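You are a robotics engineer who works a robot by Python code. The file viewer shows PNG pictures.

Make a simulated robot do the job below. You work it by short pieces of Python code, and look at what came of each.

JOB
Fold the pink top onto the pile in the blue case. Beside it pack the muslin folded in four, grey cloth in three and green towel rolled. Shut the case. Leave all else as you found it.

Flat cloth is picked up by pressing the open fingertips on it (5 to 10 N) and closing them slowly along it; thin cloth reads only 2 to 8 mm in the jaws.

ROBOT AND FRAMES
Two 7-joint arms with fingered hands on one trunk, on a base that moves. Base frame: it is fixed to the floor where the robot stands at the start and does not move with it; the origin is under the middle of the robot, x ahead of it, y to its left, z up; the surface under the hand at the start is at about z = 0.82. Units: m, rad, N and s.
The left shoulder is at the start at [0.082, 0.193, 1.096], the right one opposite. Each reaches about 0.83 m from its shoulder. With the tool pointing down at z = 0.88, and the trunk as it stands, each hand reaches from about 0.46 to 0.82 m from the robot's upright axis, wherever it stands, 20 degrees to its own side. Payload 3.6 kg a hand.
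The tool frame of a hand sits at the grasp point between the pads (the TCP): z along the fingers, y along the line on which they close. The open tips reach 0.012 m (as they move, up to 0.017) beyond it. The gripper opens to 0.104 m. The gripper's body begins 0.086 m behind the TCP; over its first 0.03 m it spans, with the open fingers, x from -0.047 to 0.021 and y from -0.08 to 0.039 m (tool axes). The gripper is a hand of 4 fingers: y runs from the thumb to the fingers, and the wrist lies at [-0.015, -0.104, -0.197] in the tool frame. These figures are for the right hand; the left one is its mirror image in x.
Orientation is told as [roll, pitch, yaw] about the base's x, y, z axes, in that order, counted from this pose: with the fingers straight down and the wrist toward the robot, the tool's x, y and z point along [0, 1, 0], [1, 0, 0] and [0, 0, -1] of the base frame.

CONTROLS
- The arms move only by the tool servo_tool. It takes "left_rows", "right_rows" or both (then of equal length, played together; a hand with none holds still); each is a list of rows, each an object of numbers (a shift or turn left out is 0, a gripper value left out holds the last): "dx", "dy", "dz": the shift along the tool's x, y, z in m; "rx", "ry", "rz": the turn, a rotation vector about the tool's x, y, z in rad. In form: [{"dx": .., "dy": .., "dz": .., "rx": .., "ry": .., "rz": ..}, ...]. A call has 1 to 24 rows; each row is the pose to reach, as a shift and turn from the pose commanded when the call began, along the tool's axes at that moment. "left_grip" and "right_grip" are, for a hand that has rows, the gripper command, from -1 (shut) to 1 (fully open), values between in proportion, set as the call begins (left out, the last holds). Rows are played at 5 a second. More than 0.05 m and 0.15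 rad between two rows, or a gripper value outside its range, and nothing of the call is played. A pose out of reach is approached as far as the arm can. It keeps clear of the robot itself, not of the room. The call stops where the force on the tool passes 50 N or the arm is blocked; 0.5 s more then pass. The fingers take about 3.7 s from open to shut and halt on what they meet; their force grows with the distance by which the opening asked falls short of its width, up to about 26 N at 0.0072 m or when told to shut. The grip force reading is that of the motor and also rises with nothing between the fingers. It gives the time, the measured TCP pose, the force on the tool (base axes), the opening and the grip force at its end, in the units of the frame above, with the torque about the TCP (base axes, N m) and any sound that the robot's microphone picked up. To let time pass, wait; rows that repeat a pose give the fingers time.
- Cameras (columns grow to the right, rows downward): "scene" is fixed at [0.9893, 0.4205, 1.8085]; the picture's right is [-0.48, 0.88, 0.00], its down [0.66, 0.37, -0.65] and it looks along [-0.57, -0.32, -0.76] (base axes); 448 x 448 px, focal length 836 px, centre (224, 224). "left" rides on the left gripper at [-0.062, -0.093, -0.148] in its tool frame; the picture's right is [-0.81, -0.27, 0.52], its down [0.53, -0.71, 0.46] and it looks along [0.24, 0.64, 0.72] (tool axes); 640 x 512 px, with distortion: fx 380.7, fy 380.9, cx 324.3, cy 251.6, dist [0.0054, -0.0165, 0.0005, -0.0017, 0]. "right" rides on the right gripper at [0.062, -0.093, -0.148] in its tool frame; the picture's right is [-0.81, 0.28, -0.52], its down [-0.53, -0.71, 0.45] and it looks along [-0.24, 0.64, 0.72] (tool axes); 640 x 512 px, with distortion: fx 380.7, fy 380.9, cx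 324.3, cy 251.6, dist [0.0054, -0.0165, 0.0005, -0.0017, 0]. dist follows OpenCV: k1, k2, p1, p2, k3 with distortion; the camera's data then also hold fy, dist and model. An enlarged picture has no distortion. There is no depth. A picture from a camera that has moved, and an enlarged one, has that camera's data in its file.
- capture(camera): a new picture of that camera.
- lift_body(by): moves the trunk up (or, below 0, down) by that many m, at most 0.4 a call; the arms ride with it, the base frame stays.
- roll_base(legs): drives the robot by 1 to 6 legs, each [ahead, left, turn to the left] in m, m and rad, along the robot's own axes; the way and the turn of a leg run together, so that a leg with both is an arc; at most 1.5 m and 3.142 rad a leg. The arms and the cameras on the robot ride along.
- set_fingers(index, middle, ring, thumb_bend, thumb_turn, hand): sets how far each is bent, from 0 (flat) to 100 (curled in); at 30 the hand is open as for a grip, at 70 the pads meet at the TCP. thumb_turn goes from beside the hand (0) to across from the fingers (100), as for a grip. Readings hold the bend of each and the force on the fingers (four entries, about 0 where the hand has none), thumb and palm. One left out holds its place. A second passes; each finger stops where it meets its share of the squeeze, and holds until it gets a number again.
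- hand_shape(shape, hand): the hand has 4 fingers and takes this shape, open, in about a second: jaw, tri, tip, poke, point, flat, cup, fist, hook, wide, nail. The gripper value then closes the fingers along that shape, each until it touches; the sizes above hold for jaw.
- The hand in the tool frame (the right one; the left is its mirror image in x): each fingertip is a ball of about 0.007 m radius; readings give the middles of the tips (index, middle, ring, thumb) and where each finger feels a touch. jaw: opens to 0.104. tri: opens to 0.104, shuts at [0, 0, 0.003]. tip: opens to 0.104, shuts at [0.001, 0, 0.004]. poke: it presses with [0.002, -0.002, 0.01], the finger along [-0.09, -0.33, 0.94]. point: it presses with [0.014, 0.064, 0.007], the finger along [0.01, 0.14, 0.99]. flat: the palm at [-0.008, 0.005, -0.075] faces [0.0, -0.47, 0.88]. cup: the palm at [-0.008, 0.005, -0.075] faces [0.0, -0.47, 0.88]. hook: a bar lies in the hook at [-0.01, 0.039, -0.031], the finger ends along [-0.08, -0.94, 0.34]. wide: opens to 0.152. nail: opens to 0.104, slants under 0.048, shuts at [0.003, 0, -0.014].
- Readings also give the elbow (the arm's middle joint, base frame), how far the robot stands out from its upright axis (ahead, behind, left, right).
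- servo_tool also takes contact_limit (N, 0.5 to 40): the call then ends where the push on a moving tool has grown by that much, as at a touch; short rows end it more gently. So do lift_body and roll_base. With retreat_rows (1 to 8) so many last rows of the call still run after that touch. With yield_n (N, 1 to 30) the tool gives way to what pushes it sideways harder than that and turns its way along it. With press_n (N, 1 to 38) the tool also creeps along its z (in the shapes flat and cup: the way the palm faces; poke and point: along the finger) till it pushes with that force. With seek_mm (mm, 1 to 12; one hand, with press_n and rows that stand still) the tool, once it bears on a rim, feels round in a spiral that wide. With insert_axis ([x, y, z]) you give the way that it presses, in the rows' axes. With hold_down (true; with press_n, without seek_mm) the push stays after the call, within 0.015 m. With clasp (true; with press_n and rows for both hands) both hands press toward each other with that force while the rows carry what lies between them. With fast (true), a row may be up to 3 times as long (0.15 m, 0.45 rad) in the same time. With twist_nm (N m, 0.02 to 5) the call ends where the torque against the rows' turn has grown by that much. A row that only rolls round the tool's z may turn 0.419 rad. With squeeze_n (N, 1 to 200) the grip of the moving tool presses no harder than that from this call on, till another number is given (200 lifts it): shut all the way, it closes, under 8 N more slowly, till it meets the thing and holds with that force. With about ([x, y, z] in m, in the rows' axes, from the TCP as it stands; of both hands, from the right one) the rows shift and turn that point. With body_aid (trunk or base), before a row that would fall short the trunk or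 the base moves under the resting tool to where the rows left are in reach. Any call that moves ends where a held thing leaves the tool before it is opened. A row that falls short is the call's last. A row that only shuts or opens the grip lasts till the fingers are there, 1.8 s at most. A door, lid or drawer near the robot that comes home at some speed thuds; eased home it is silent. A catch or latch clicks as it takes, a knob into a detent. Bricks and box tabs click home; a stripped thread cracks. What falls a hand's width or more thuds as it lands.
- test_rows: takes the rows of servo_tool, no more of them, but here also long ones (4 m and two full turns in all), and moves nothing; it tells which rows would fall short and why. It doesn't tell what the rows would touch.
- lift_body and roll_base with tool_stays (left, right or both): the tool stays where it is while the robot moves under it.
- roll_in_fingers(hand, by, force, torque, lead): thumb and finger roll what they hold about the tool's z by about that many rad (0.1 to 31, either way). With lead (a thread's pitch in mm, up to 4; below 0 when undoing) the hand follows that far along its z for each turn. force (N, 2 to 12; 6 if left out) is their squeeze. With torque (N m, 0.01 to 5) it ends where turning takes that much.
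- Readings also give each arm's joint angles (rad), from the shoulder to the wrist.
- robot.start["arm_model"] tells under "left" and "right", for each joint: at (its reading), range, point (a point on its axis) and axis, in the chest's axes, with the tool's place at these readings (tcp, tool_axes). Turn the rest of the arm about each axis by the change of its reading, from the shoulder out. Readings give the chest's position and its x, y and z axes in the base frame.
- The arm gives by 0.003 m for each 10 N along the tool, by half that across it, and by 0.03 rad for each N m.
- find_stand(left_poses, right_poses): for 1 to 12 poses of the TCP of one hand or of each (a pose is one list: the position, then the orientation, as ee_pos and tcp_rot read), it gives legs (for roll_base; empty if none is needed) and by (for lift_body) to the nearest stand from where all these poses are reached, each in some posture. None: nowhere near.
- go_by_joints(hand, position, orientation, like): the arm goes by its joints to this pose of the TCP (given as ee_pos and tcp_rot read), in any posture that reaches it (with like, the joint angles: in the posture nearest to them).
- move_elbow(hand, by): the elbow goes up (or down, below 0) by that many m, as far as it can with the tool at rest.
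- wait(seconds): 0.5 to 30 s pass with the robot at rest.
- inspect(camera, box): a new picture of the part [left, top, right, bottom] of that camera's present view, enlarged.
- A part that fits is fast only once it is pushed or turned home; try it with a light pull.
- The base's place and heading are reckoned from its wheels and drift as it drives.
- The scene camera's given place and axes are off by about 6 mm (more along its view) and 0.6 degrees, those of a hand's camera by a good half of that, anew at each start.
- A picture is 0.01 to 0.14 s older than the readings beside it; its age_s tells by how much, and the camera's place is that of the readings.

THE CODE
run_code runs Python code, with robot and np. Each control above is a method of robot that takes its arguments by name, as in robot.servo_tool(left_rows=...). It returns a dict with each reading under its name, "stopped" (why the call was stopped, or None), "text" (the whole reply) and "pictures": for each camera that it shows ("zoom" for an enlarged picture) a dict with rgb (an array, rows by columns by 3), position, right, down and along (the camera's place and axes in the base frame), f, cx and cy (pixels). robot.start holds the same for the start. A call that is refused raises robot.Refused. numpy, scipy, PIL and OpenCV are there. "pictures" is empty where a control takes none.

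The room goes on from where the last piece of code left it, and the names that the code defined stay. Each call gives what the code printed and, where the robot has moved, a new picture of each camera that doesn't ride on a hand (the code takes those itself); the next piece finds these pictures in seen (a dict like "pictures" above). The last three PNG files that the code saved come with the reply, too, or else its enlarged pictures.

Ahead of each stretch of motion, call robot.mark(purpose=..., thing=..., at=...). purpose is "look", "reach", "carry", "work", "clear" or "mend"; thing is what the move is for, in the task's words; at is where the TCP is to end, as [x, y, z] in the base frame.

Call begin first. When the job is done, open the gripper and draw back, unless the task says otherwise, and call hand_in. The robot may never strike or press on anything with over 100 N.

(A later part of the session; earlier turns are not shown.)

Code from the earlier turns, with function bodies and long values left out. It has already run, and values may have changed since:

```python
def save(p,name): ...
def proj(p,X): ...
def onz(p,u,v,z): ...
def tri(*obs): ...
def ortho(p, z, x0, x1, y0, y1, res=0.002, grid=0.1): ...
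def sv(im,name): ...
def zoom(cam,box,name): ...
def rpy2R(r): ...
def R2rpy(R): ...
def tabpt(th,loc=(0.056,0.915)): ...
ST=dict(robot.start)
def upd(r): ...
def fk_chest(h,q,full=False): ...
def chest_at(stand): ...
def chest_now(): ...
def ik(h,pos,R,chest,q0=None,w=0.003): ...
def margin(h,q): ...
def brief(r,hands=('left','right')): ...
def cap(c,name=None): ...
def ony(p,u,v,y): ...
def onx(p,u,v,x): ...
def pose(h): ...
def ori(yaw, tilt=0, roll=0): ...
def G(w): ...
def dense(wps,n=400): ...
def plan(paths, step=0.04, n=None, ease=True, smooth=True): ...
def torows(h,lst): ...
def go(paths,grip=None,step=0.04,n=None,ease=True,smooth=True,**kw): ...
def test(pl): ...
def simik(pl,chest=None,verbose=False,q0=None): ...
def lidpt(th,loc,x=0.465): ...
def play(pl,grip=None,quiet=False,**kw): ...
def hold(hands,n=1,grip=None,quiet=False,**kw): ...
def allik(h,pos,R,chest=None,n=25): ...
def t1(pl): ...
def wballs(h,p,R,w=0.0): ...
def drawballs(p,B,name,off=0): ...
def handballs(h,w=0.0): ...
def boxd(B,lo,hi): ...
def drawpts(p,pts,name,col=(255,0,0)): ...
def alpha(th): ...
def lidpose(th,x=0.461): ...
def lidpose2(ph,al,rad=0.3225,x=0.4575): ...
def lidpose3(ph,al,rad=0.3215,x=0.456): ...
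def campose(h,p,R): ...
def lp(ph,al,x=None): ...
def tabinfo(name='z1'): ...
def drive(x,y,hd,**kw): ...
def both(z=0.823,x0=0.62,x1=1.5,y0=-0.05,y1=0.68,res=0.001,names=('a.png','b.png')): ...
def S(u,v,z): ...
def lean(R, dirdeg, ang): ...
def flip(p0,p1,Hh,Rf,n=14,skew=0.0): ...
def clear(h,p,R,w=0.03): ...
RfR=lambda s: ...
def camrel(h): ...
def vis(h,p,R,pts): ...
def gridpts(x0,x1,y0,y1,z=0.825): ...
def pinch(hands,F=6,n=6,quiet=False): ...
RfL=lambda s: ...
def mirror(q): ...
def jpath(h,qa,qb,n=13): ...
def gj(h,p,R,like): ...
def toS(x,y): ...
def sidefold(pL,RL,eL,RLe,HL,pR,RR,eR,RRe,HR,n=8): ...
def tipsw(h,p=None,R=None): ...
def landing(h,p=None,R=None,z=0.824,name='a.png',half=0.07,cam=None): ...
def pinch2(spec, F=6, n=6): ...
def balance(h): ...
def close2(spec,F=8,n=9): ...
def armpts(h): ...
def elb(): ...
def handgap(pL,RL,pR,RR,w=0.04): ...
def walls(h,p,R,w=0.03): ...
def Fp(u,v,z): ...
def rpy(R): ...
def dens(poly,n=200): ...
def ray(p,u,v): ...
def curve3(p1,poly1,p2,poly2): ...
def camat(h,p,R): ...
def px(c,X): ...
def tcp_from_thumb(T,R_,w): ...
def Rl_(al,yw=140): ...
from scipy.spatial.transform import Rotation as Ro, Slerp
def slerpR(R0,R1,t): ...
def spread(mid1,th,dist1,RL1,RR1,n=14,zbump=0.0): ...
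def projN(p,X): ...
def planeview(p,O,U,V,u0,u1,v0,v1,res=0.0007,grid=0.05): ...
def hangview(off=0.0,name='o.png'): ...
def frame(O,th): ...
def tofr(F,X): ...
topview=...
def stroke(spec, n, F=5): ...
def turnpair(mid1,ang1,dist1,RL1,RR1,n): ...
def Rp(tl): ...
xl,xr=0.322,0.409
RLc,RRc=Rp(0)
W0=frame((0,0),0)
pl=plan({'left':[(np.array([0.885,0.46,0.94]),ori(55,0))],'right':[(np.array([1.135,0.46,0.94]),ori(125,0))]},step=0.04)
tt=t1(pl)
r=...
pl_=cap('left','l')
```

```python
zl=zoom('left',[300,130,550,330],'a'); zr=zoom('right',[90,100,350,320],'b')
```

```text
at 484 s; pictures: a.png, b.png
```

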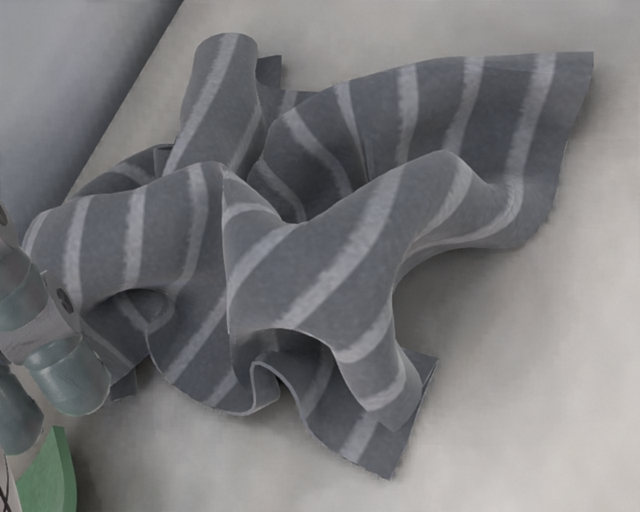

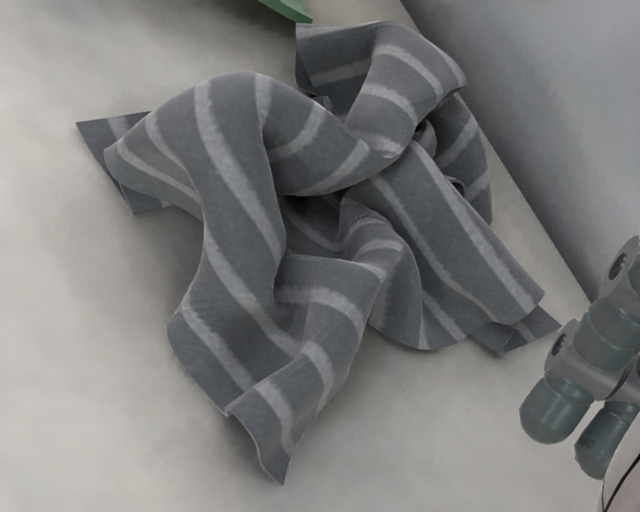

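```python
print('g1',tri((zl,390,478),(zr,77,122)))
print('g2',tri((zl,593,52),(zr,283,486)))
print('g1 inner',tri((zl,437,358),(zr,135,214)))
print('flute tip',tri((zl,395,430),(zr,103,152)))
print('front edge',curve3(zl,[(590,80),(580,110),(567,145),(556,195),(545,228),(520,250),(460,248),(410,268),(393,310)],zr,[(283,486),(262,468),(254,435),(238,415),(225,415),(195,390),(167,335),(178,305),(200,250),(203,220),(170,203),(130,185),(103,152)]))
print('side edge',curve3(zl,[(555,53),(520,55),(470,57),(410,65),(345,82),(295,105),(268,135)],zr,[(283,486),(293,450),(318,410),(345,370),(365,320),(385,275),(402,245),(418,270),(425,320),(415,350)]))
sv(np.hstack([ortho(zl,0.824,0.90,1.12,0.41,0.63,res=0.0004,grid=0.02),ortho(zr,0.824,0.90,1.12,0.41,0.63,res=0.0004,grid=0.02)]),'o.png')
```

```text
g1 (array([0.9368, 0.4556, 0.8202]), [array([-3.6, -2. ]), array([-3.3,  1.1])])
g2 (array([1.082 , 0.4578, 0.8269]), [array([-6.1, -2.1]), array([-5.7,  2.8])])
g1 inner (array([0.9753, 0.4593, 0.8199]), [array([-3. , -1.5]), array([-2.7,  1. ])])
flute tip (array([0.9502, 0.4595, 0.8208]), [array([-0.9, -0.5]), array([-0.8,  0.3])])
front edge [([1.039, 0.435, 0.871], 0.0), ([1.052, 0.447, 0.839], 0.0001), ([1.033, 0.441, 0.851], 0.0001), ([1.027, 0.444, 0.834], 0.0024), ([1.022, 0.447, 0.822], 0.0039), ([1.018, 0.453, 0.813], 0.0006), ([0.992, 0.45, 0.859], 0.0002), ([0.992, 0.469, 0.84], 0.0), ([0.987, 0.479, 0.817], 0.0001)]
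side edge [([1.076, 0.464, 0.832], 0.0002), ([1.07, 0.471, 0.838], 0.0001), ([1.062, 0.482, 0.844], 0.0001), ([1.051, 0.494, 0.853], 0.0002), ([1.054, 0.524, 0.834], 0.0001), ([1.037, 0.531, 0.843], 0.0001), ([1.028, 0.54, 0.836], 0.0008)]
at 484 s; pictures: o.png
```

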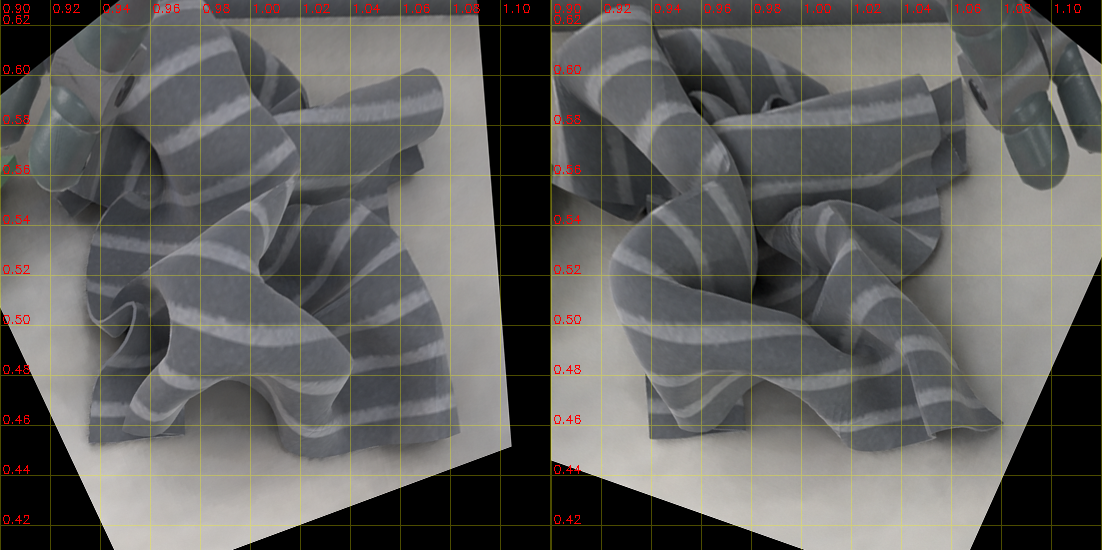

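```python
print('green',[np.round(onz(pl_,u,v,0.83),3).tolist() for u,v in [(360,410),(345,455),(382,490),(325,345)]])
def tcp_for_index(h,X,R_,w):
    s=-1 if h=='left' else 1
    return np.array(X)-R_@np.array([0.0058*s,w/2+0.008,0.0042])
RLd=lean(ori(48,-5),138,3); RRd=lean(ori(110,-5),20,1)
qL=tcp_for_index('left',[0.9425,0.463,0.829],RLd,0.038); qR=tcp_for_index('right',[1.058,0.464,0.829],RRd,0.038)
print(qL,qR,np.round(tipsw('left',qL,RLd),4),np.round(tipsw('right',qR,RRd),4),handgap(qL,RLd,qR,RRd))
pl=plan({'left':[(qL+[-0.012,-0.008,0.04],RLd),(qL+[-0.002,0,0.0],RLd)],'right':[(qR+[0.012,-0.008,0.04],RRd),(qR,RRd)]},step=0.03)
print(t1(pl))
```

```text
green [[0.847, 0.479, 0.83], [0.817, 0.473, 0.83], [0.816, 0.441, 0.83], [0.872, 0.533, 0.83]]
[0.9207 0.4469 0.8358] [1.0724 0.441  0.8356] [[0.9427 0.4628 0.8299]
 [0.9298 0.4734 0.8298]
 [0.918  0.4849 0.8348]
 [0.9024 0.4266 0.8357]] [[1.0586 0.4631 0.8294]
 [1.074  0.4687 0.8298]
 [1.0898 0.4749 0.834 ]
 [1.0815 0.4152 0.835 ]] 0.067
['every row is in reach']
at 484 s; pictures: scene
```

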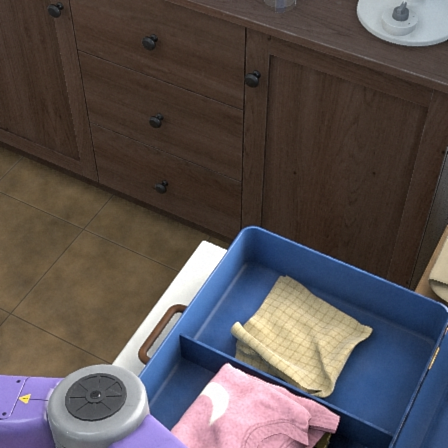

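```python
RLd=lean(ori(48,-5),138,8); RRd=lean(ori(110,-5),20,3)
qL=tcp_for_index('left',[0.942,0.463,0.829],RLd,0.038); qR=tcp_for_index('right',[1.06,0.464,0.829],RRd,0.038)
pl=plan({'left':[(qL+[-0.015,-0.008,0.04],RLd),(qL+[-0.003,-0.001,0.008],RLd)],'right':[(qR+[0.012,-0.008,0.04],RRd),(qR+[0,0,0.008],RRd)]},step=0.03)
tt=t1(pl); print(tt)
if 'every' in tt[0]:
    robot.mark(purpose='reach',thing='grey cloth',at=qL.tolist())
    r=play(pl); elb()
    a=landing('left',qL,RLd,z=0.823,half=0.06); b=landing('right',qR,RRd,z=0.825,half=0.06)
    sv(np.hstack([a,b]),'o.png'); pl_=cap('left','l'); pr_=cap('right','r')
```

```text
['every row is in reach']
t=485.2 stop=None
 left pos=[0.917  0.4453 0.8442] rot=[ 8.2  5.  48.9] F=[0.4, -0.1, 0.4] w=0.0372 gf=0.0 ff=[0.0, 0.0, 0.0, 0.0, 0.1, 0.1]
 right pos=[1.0744 0.4403 0.8445] rot=[ -2.9   5.1 110. ] F=[0.4, 0.2, 1.0] w=0.0367 gf=0.0 ff=[0.0, 0.0, 0.0, 0.1, 0.1, 0.0]
elbows [0.694, 0.142, 1.04] [1.303, 0.147, 1.059]
at 485 s; pictures: scene, o.png, l.png, r.png
```

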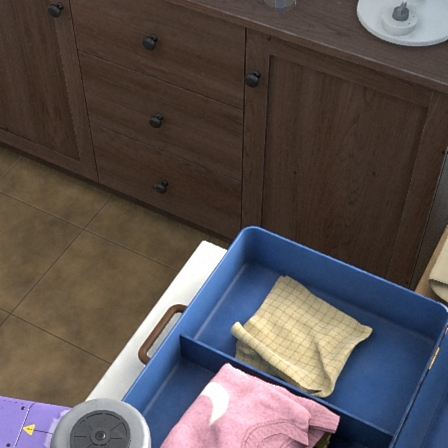

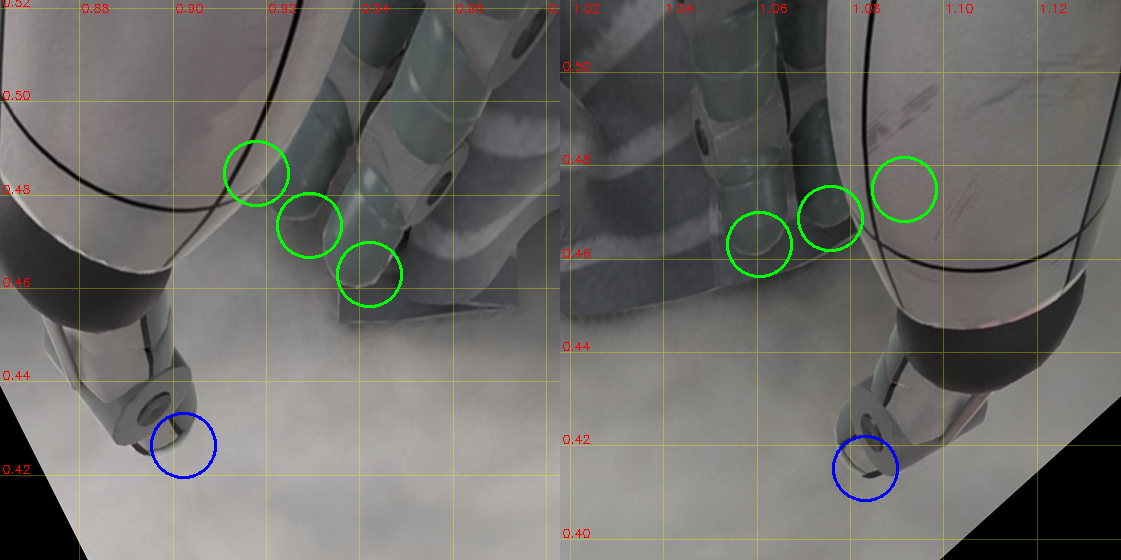

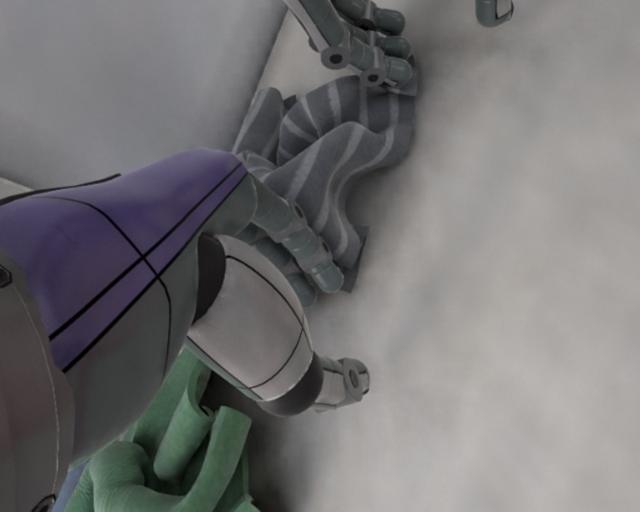

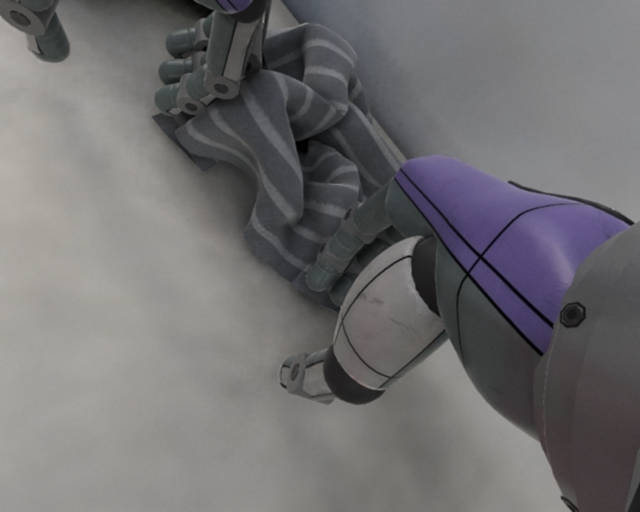

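```python
r=go({'left':[(qL+[0,0,0.0005],RLd)],'right':[(qR+[0,0.002,0.0005],RRd)]},n=1)
r=hold(['left','right'],2,press_n=4)
robot.mark(purpose='work',thing='grey cloth',at=(qL+[-0.02,-0.14,0]).tolist())
(a0,Ra),(b0,Rb)=pose('left'),pose('right')
pl=plan({'left':[(a0+[-0.012,-0.04,0],Ra),(a0+[-0.018,-0.13,0],Ra)],'right':[(b0+[0.045,-0.04,0],Rb),(b0+[0.07,-0.13,0],Rb)]},step=0.016)
tt=t1(pl); print(tt,len(pl['left']))
if 'every' in tt[0]: r=play(pl,press_n=4); elb()
pl_=cap('left','l'); pr_=cap('right','r'); topview(W0,u0=0.85,u1=1.22,v0=0.27,v1=0.62,z=0.823)
```

```text
t=485.8 stop=None
 left pos=[0.9213 0.4465 0.8367] rot=[ 8.1  5.1 48.9] F=[0.0, -0.3, 0.4] w=0.0372 gf=0.1 ff=[0.1, 0.1, 0.0, 0.0, 0.1, 0.0]
 right pos=[1.0741 0.4432 0.8366] rot=[ -2.9   5.1 109.5] F=[0.7, 0.6, 1.0] w=0.0367 gf=0.2 ff=[0.0, 0.0, 0.0, 0.0, 0.0, 0.0]
t=486.7 stop=None
 left pos=[0.9212 0.4469 0.8359] rot=[ 8.1  4.8 48.9] F=[0.2, -0.4, 4.0] w=0.0372 gf=0.1 ff=[0.0, 0.0, 0.0, 0.0, 0.0, 0.0]
 right pos=[1.0737 0.4431 0.8356] rot=[ -2.9   4.9 109.5] F=[0.6, 0.6, 3.6] w=0.0367 gf=0.0 ff=[0.1, 0.0, 0.0, 0.1, 0.0, 0.1]
['every row is in reach'] 11
t=489.4 stop=None
 left pos=[0.9023 0.3178 0.8357] rot=[ 8.2  4.5 48.9] F=[0.0, 0.4, 5.1] w=0.0383 gf=0.0 ff=[0.1, 0.0, 0.0, 0.1, 0.0, 0.1]
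 right pos=[1.144  0.3126 0.8348] rot=[ -3.    4.5 109.5] F=[1.0, 1.4, 4.0] w=0.0370 gf=0.0 ff=[3.4, 0.0, 0.0, 0.0, 0.1, 0.0]
elbows [0.608, 0.089, 1.03] [1.42, 0.072, 1.05]
at 489 s; pictures: scene, l.png, r.png, o.png
```

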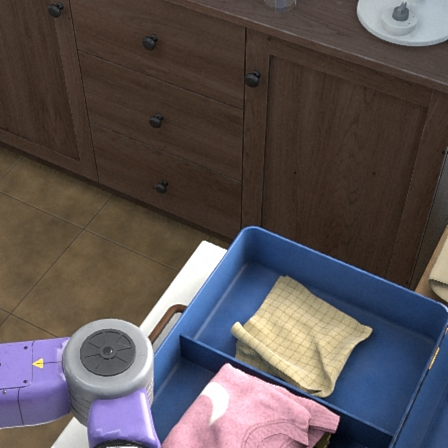

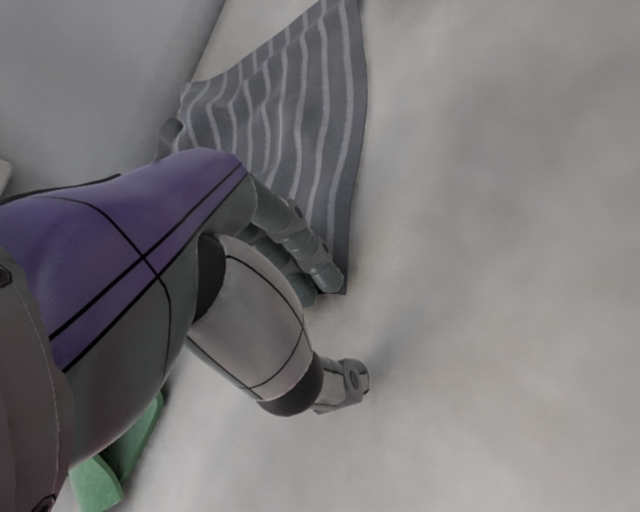

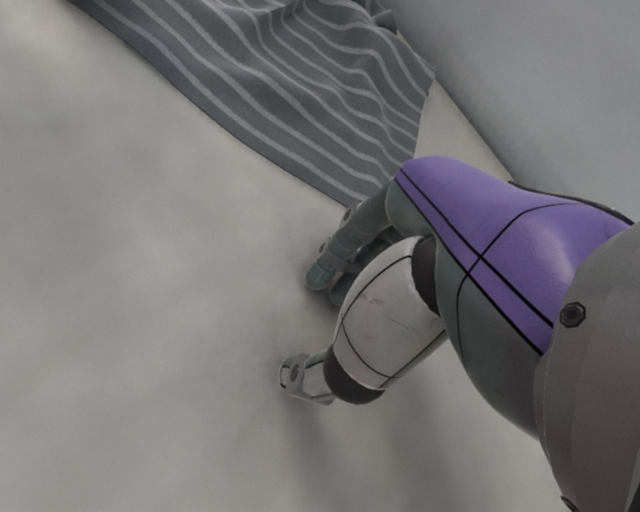

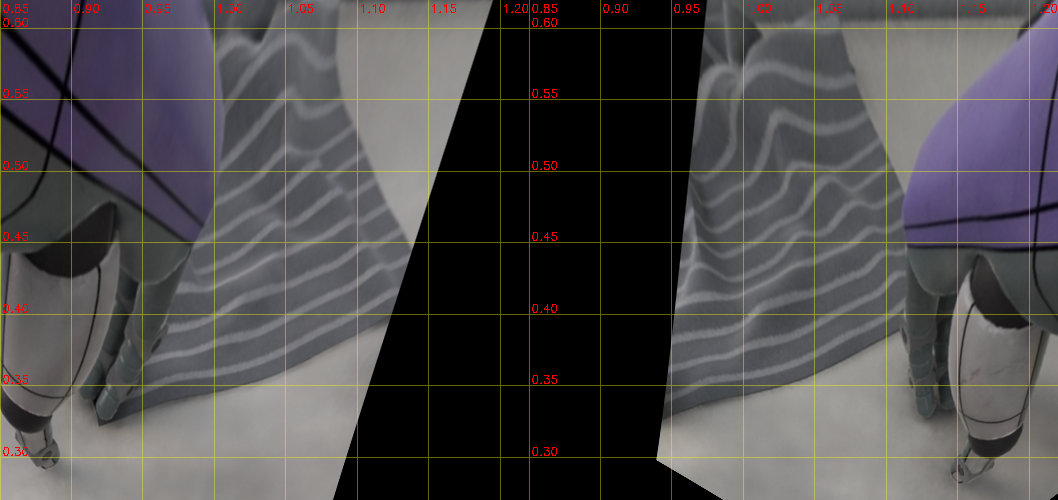

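```python
Gf=frame((0.918,0.322),21)
RLp=ori(100,-0.8); RRp=ori(114,-1.5)
qL=Gf(0.022,0.006,0.833); qR=Gf(0.225,0.004,0.833)
(a0,Ra),(b0,Rb)=pose('left'),pose('right')
robot.mark(purpose='reach',thing='grey cloth',at=qL.tolist())
pl=plan({'left':[(a0+[0,0,0.02],Ra),(qL+[0,0,0.03],RLp)],'right':[(b0+[0,0,0.02],Rb),(qR+[0,0,0.03],RRp)]},step=0.03)
tt=t1(pl); print(tt,len(pl['left']))
if 'every' in tt[0]:
    r=play(pl,grip={'left':G(0.034),'right':G(0.034)}); elb()
    a=landing('left',qL,RLp,z=0.823,half=0.06); b=landing('right',qR,RRp,z=0.823,half=0.06)
    sv(np.hstack([a,b]),'a.png'); pl_=cap('left'); pr_=cap('right','r'); topview(Gf,u0=-0.05,u1=0.32,v0=-0.06,v1=0.28,z=0.823)
```

```text
['every row is in reach'] 12
t=492.2 stop=None
 left pos=[0.9354 0.3349 0.8597] rot=[ 0.   1.4 99.7] F=[-0.2, -0.3, -0.1] w=0.0319 gf=0.0 ff=[0.0, 0.0, 0.0, 0.0, 0.1, 0.0]
 right pos=[1.1269 0.4063 0.8598] rot=[ -0.1   2.2 113.9] F=[0.2, 0.5, 0.4] w=0.0330 gf=0.2 ff=[0.0, 0.0, 0.0, 0.0, 0.0, 0.1]
elbows [0.669, 0.13, 1.031] [1.375, 0.11, 1.053]
at 492 s; pictures: scene, a.png, r.png, o.png
```

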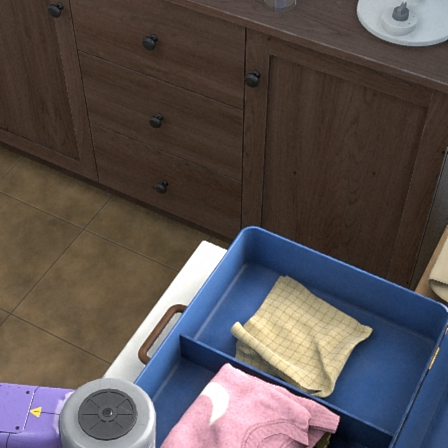

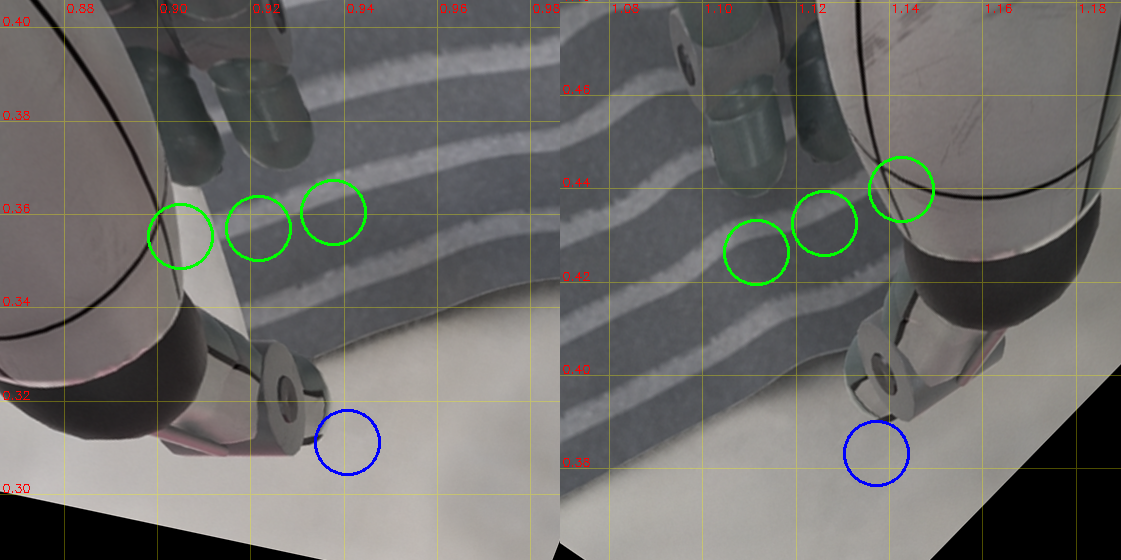

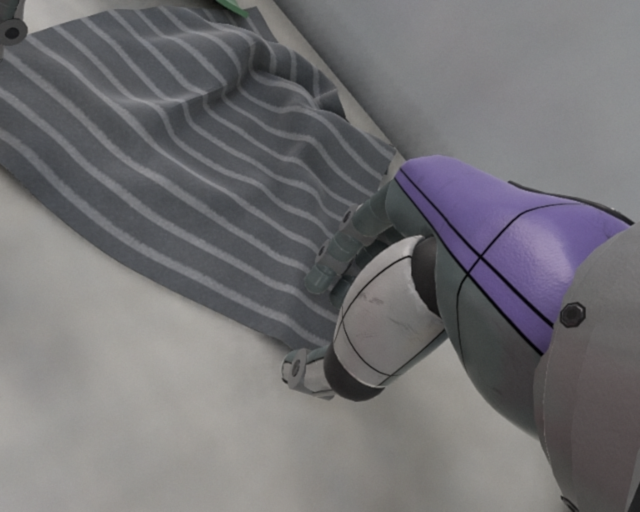

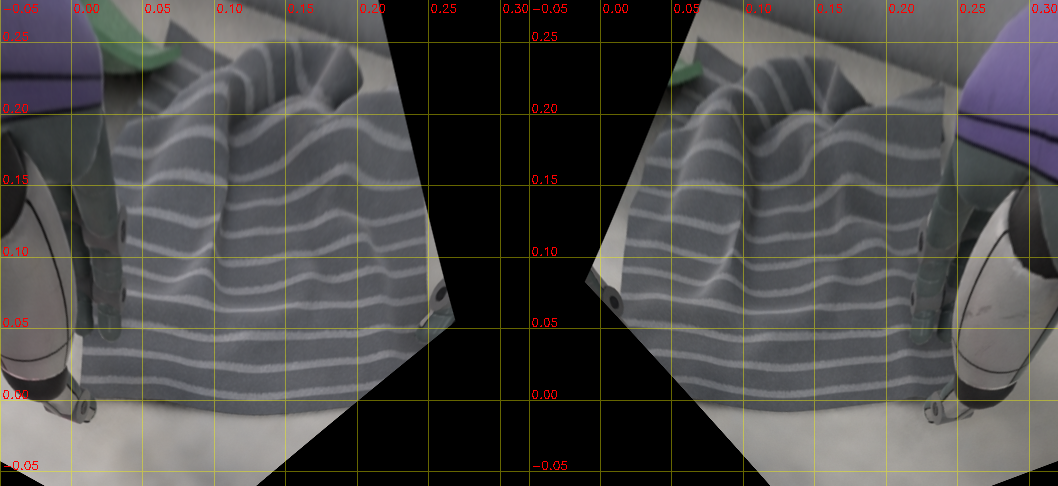

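```python
qL=Gf(0.023,0.006,0.833); qR=Gf(0.227,0.007,0.833)
r=go({'left':[(qL+[0,0,0.001],RLp)],'right':[(qR+[0,0,0.001],RRp)]},n=2)
r=hold(['left','right'],3,press_n=8)
for h in ['left','right']: print(h,balance(h),np.round(tipsw(h)[:,2],4))
r=close2({'left':0.0,'right':0.0},F=8)
robot.mark(purpose='work',thing='grey cloth',at=(qL+[0,0,0.26]).tolist())
r=go({'left':[(qL+[0,0,0.04],RLp)],'right':[(qR+[0,0,0.04],RRp)]},n=2)
pl_=cap('left','l'); pr_=cap('right','r')
```

```text
t=493.7 stop=None
 left pos=[0.9375 0.3359 0.8347] rot=[  0.3   0.8 100.1] F=[0.1, 0.1, 0.5] w=0.0319 gf=0.1 ff=[0.0, 0.0, 0.0, 0.1, 0.0, 0.1]
 right pos=[1.1268 0.4108 0.8334] rot=[  0.1   1.2 113.9] F=[0.3, 0.2, 0.9] w=0.0330 gf=0.1 ff=[0.0, 0.0, 0.0, 0.0, 0.0, 0.1]
t=494.8 stop=None
 left pos=[0.9379 0.3358 0.8326] rot=[  0.1   0.2 100.2] F=[-1.2, 0.3, 8.0] w=0.0328 gf=0.0 ff=[0.0, 0.1, 0.0, 0.0, 0.4, 0.1]
 right pos=[1.1266 0.4107 0.8321] rot=[  0.    0.6 113.9] F=[0.8, 0.6, 6.7] w=0.0337 gf=0.1 ff=[0.0, 0.1, 0.1, 0.0, 0.1, 0.0]
left (array([0.0019, 0.0245]), array([-1.2,  0.3,  8. ]), array([0.19, 0.05, 0.05])) [0.8283 0.8288 0.8326 0.8293]
right (array([0.0033, 0.0145]), array([0.8, 0.6, 6.7]), array([0.08, 0.06, 0.01])) [0.8277 0.8288 0.8319 0.8292]
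t=498.6 stop=None
 left pos=[0.9378 0.3358 0.8321] rot=[  0.    0.4 100.2] F=[-1.5, 1.3, 8.2] w=0.0000 gf=26.4 ff=[0.0, 0.0, 0.1, 0.1, 0.0, 0.1]
 right pos=[1.126  0.4102 0.8309] rot=[  0.1   0.9 113.9] F=[-0.3, -0.5, 7.4] w=0.0000 gf=26.4 ff=[0.0, 0.0, 0.0, 0.0, 0.0, 0.1]
t=499.5 stop=None
 left pos=[0.9377 0.3357 0.8686] rot=[ 0.   1.2 99.7] F=[-0.2, 0.2, 0.0] w=0.0000 gf=25.7 ff=[0.0, 0.0, 0.0, 0.0, 0.0, 0.0]
 right pos=[1.128  0.41   0.8686] rot=[  0.    1.9 114.4] F=[0.7, 0.4, 0.5] w=0.0000 gf=25.6 ff=[0.0, 0.0, 0.0, 0.0, 0.0, 0.0]
  !! left off by 0.004
  !! right off by 0.004
at 500 s; pictures: scene, l.png, r.png
```

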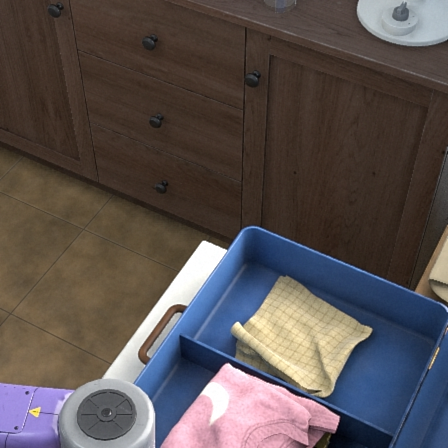

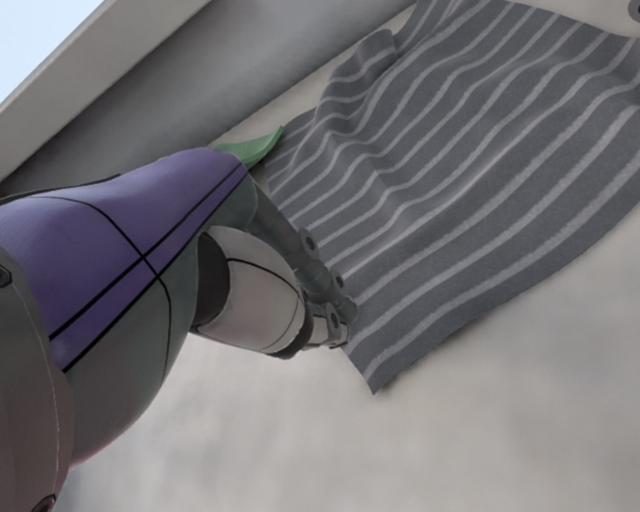

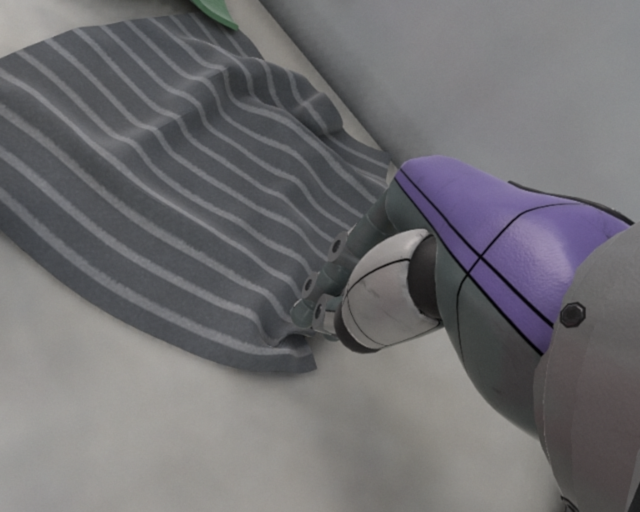

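```python
RLp=ori(103,-0.3); RRp=ori(119,-1.0)
qL=Gf(0.04,0.063,0.833); qR=Gf(0.215,0.063,0.833)
robot.mark(purpose='mend',thing='grey cloth',at=qL.tolist())
pl=plan({'left':[(qL+[-0.01,-0.01,0.06],RLp)],'right':[(qR+[0.01,-0.01,0.06],RRp)]},n=7)
tt=t1(pl); print(tt,handgap(qL,RLp,qR,RRp))
if 'every' in tt[0]:
    r=play(pl,grip={'left':G(0.038),'right':G(0.038)}); elb()
    pl_=cap('left','l'); pr_=cap('right','r'); topview(Gf,u0=-0.05,u1=0.30,v0=-0.06,v1=0.28,z=0.823,res=0.0006)
```

```text
['every row is in reach'] 0.035
t=502.2 stop=None
 left pos=[0.9224 0.385  0.8932] rot=[  0.4   0.3 103.2] F=[0.1, -0.5, 0.1] w=0.0372 gf=0.0 ff=[0.0, 0.1, 0.1, 0.0, 0.0, 0.0]
 right pos=[1.1063 0.4482 0.8931] rot=[  0.1   0.9 118.6] F=[0.7, 0.1, 0.7] w=0.0376 gf=0.0 ff=[0.0, 0.0, 0.1, 0.2, 0.0, 0.0]
elbows [0.684, 0.139, 1.05] [1.336, 0.133, 1.059]
at 502 s; pictures: scene, l.png, r.png, o.png
```

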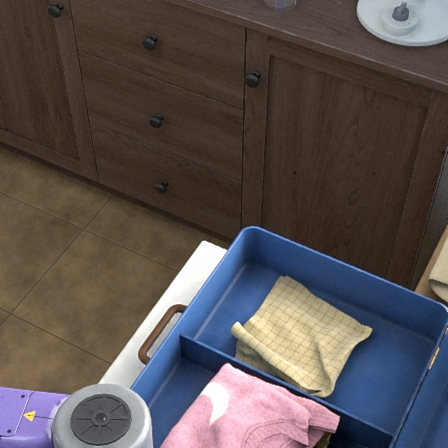

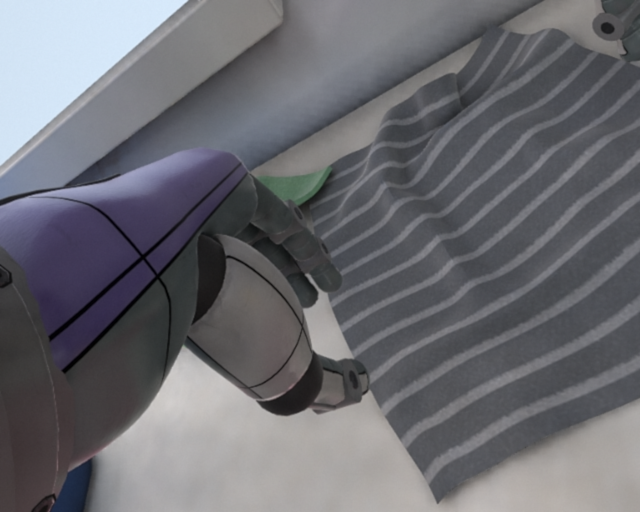

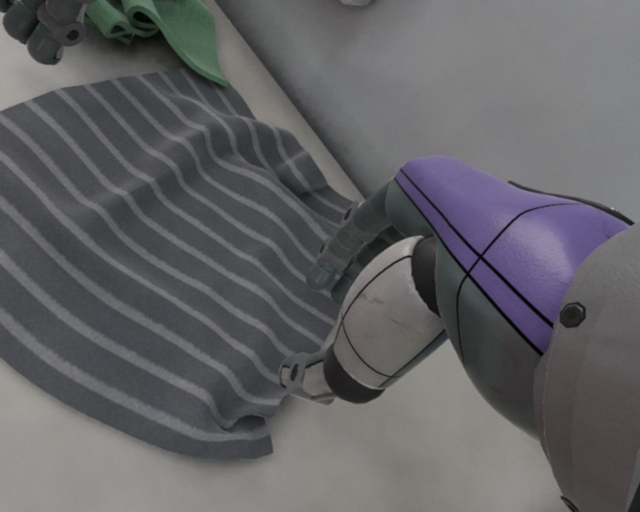

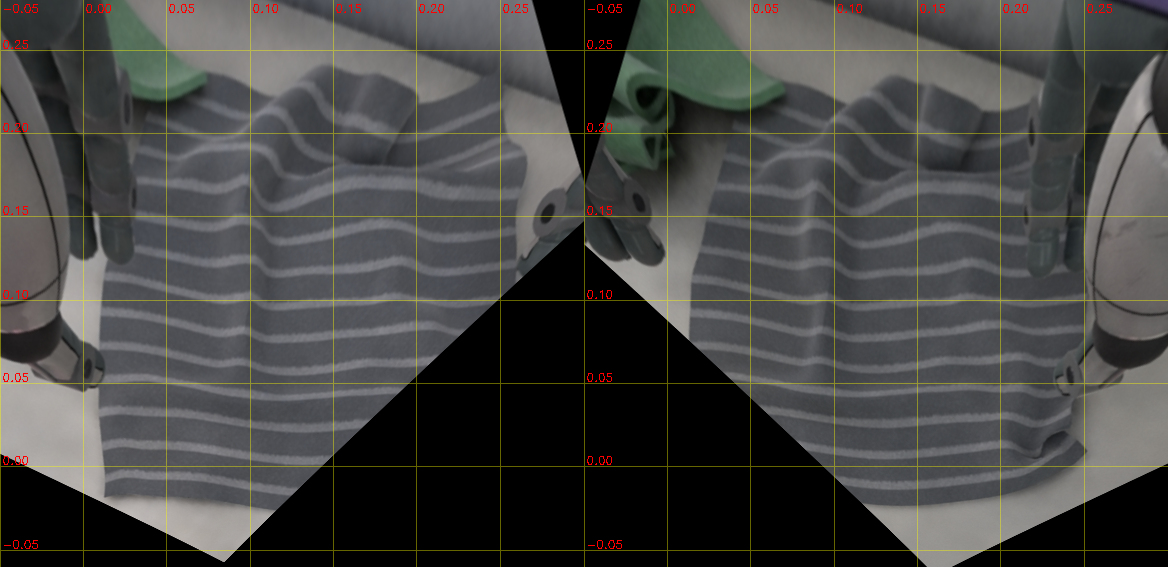

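```python
qL=Gf(0.044,0.064,0.833); qR=Gf(0.218,0.058,0.833)
RLp=ori(101,0.0); RRp=ori(117,-0.7)
pl=plan({'left':[(qL+[0,0,0.001],RLp)],'right':[(qR+[0,0,0.001],RRp)]},n=4)
tt=t1(pl); print(tt,handgap(qL,RLp,qR,RRp))
if 'every' in tt[0]:
    r=play(pl)
    r=hold(['left','right'],3,press_n=8)
    for h in ['left','right']: print(h,balance(h),np.round(tipsw(h)[:,2],4))
    r=close2({'left':0.0,'right':0.0},F=8)
    robot.mark(purpose='work',thing='grey cloth',at=(qL+[0,0,0.26]).tolist())
    r=go({'left':[(qL+[0,0,0.045],RLp)],'right':[(qR+[0,0,0.045],RRp)]},n=2)
pl_=cap('left','l'); pr_=cap('right','r')
```

```text
['every row is in reach'] 0.034
t=503.5 stop=None
 left pos=[0.9362 0.3975 0.8337] rot=[ -0.4   0.1 101. ] F=[-0.2, 0.0, 0.2] w=0.0372 gf=0.1 ff=[0.0, 0.1, 0.0, 0.0, 0.0, 0.0]
 right pos=[1.1006 0.4537 0.8343] rot=[  0.    0.9 117.4] F=[0.1, 0.5, 0.8] w=0.0376 gf=0.0 ff=[0.0, 0.0, 0.1, 0.0, 0.1, 0.0]
t=504.4 stop=None
 left pos=[0.9363 0.3978 0.8324] rot=[ -0.5  -0.3 101.1] F=[-0.3, -0.5, 7.8] w=0.0383 gf=0.1 ff=[0.0, 0.1, 0.0, 0.0, 0.3, 0.0]
 right pos=[1.1005 0.4543 0.8319] rot=[ -0.2   0.3 117.3] F=[0.8, 0.5, 7.3] w=0.0383 gf=0.0 ff=[0.1, 0.0, 0.0, 0.0, 0.0, 0.0]
left (array([-0.002, -0.003]), array([-0.3, -0.5,  7.8]), array([-0.02, -0.02,  0.02])) [0.8289 0.8286 0.8312 0.8292]
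right (array([ 0.005 , -0.0097]), array([0.8, 0.5, 7.3]), array([-0.08,  0.  ,  0.05])) [0.8278 0.8277 0.8314 0.8294]
t=508.4 stop=None
 left pos=[0.9366 0.3978 0.8325] rot=[ -0.3  -0.4 101.1] F=[1.3, 1.2, 7.5] w=0.0000 gf=25.8 ff=[0.0, 0.1, 0.1, 0.0, 0.0, 0.0]
 right pos=[1.1003 0.4537 0.8326] rot=[ -0.1   0.4 117.4] F=[0.1, -1.0, 7.9] w=0.0000 gf=25.8 ff=[0.0, 0.0, 0.0, 0.0, 0.1, 0.1]
t=509.3 stop=None
 left pos=[0.9359 0.3975 0.8725] rot=[  0.    0.2 101. ] F=[0.5, 0.4, -0.1] w=0.0000 gf=26.0 ff=[0.0, 0.0, 0.0, 0.1, 0.0, 0.0]
 right pos=[1.1013 0.4546 0.8728] rot=[ -0.2   0.9 116.8] F=[-0.3, 0.0, 0.8] w=0.0000 gf=25.6 ff=[0.0, 0.0, 0.0, 0.1, 0.1, 0.0]
  !! left off by 0.006
  !! right off by 0.005
at 510 s; pictures: scene, l.png, r.png
```

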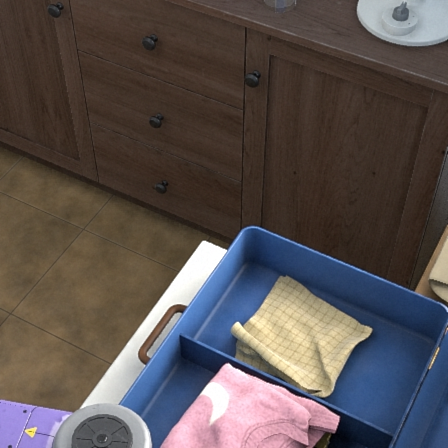

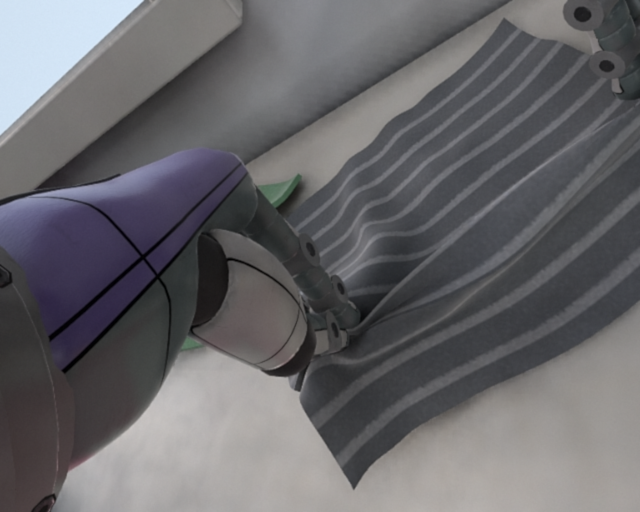

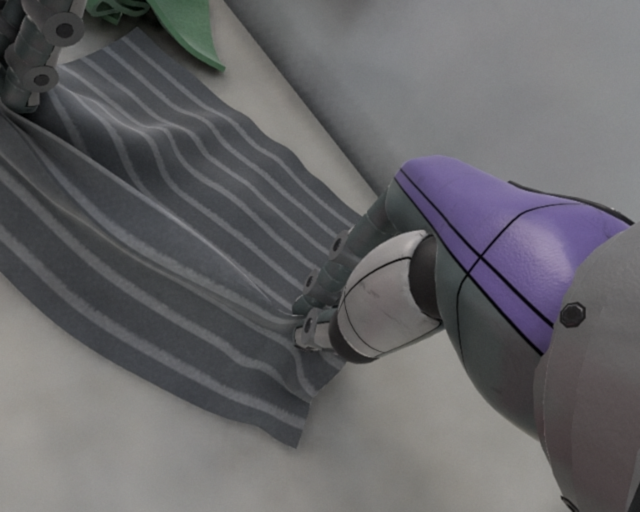

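```python
RLh=ori(101,3); RRh=ori(117,3)
pl=plan({'left':[(Gf(0.043,0.06,0.95),RLh),(Gf(0.043,0.0,1.04),RLh)],'right':[(Gf(0.219,0.056,0.95),RRh),(Gf(0.219,-0.003,1.04),RRh)]},step=0.03)
tt=t1(pl); print(tt)
if 'every' in tt[0]: r=play(pl); elb()
pl_=cap('left','l'); pr_=cap('right','r')
def tohere(stand,p,R_):
    bx,by,bh=ST['robot x, y, heading']; sx,sy,sh=stand; dth=bh-np.radians(sh)
    Z=Ro.from_euler('z',dth).as_matrix()
    return Z@(np.array(p,float)-[sx,sy,0])+[bx,by,0], Z@R_
ZW=[(0.30,1.10),(0.292,1.01),(0.385,0.925),(0.316,0.855)]
def zplan(stand,yl=172,yr=188,tl=0):
    return plan({'left':[tohere(stand,[x,0.138,z],ori(yl,tl)) for x,z in ZW],'right':[tohere(stand,[x,0.314,z],ori(yr,tl)) for x,z in ZW]},step=0.07)
for stand in [(0.70,-0.22,130),(0.74,-0.24,135),(0.68,-0.27,125),(0.78,-0.2,140),(0.72,-0.28,135),(0.66,-0.25,130)]:
    print(stand,t1(zplan(stand)))
r=robot.find_stand(left_poses=[[x,0.138,z]+rpy(ori(172,0)) for x,z in ZW],right_poses=[[x,0.314,z]+rpy(ori(188,0)) for x,z in ZW]); print(r['text'][:300])
```

```text
['every row is in reach']
t=514.6 stop=None
 left pos=[0.9577 0.337  1.0399] rot=[  0.2  -2.8 100.9] F=[0.5, 0.4, -0.1] w=0.0000 gf=25.9 ff=[0.0, 0.0, 0.1, 0.0, 0.1, 0.0]
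 right pos=[1.1239 0.3979 1.0401] rot=[  0.1  -3.2 116.9] F=[-0.1, 0.3, 0.2] w=0.0000 gf=26.0 ff=[0.0, 0.0, 0.1, 0.0, 0.0, 0.0]
elbows [0.707, 0.136, 1.135] [1.37, 0.105, 1.12]
(0.7, -0.22, 130) ['every row is in reach']
(0.74, -0.24, 135) ['right hand would fall short: row 3 (row 3: the arm is stretched; short by 0.005 m and 0.035 rad; another posture of the arm reaches the last pose; with body_aid the robot looks for a place from which the rows are in reach)']
(0.68, -0.27, 125) ['right hand would fall short: row 3, 4, 5 (row 3: the arm is stretched; short by 0.004 m and 0.017 rad; another posture of the arm reaches the last pose; with body_aid the robot looks for a place from which the rows are in reach)']
(0.78, -0.2, 140) ['every row is in reach']
(0.72, -0.28, 135) ['right hand would fall short: row 3, 4 (row 3: the arm is stretched; short by 0.017 m and 0.105 rad; another posture of the arm reaches the last pose; with body_aid the robot looks for a place from which the rows are in reach)']
(0.66, -0.25, 130) ['every row is in reach']
legs: [[0.075, 0.3, 0.0], [0.0, 0.0, 1.047]]
by: 0.1
at 516 s; pictures: scene, l.png, r.png
```

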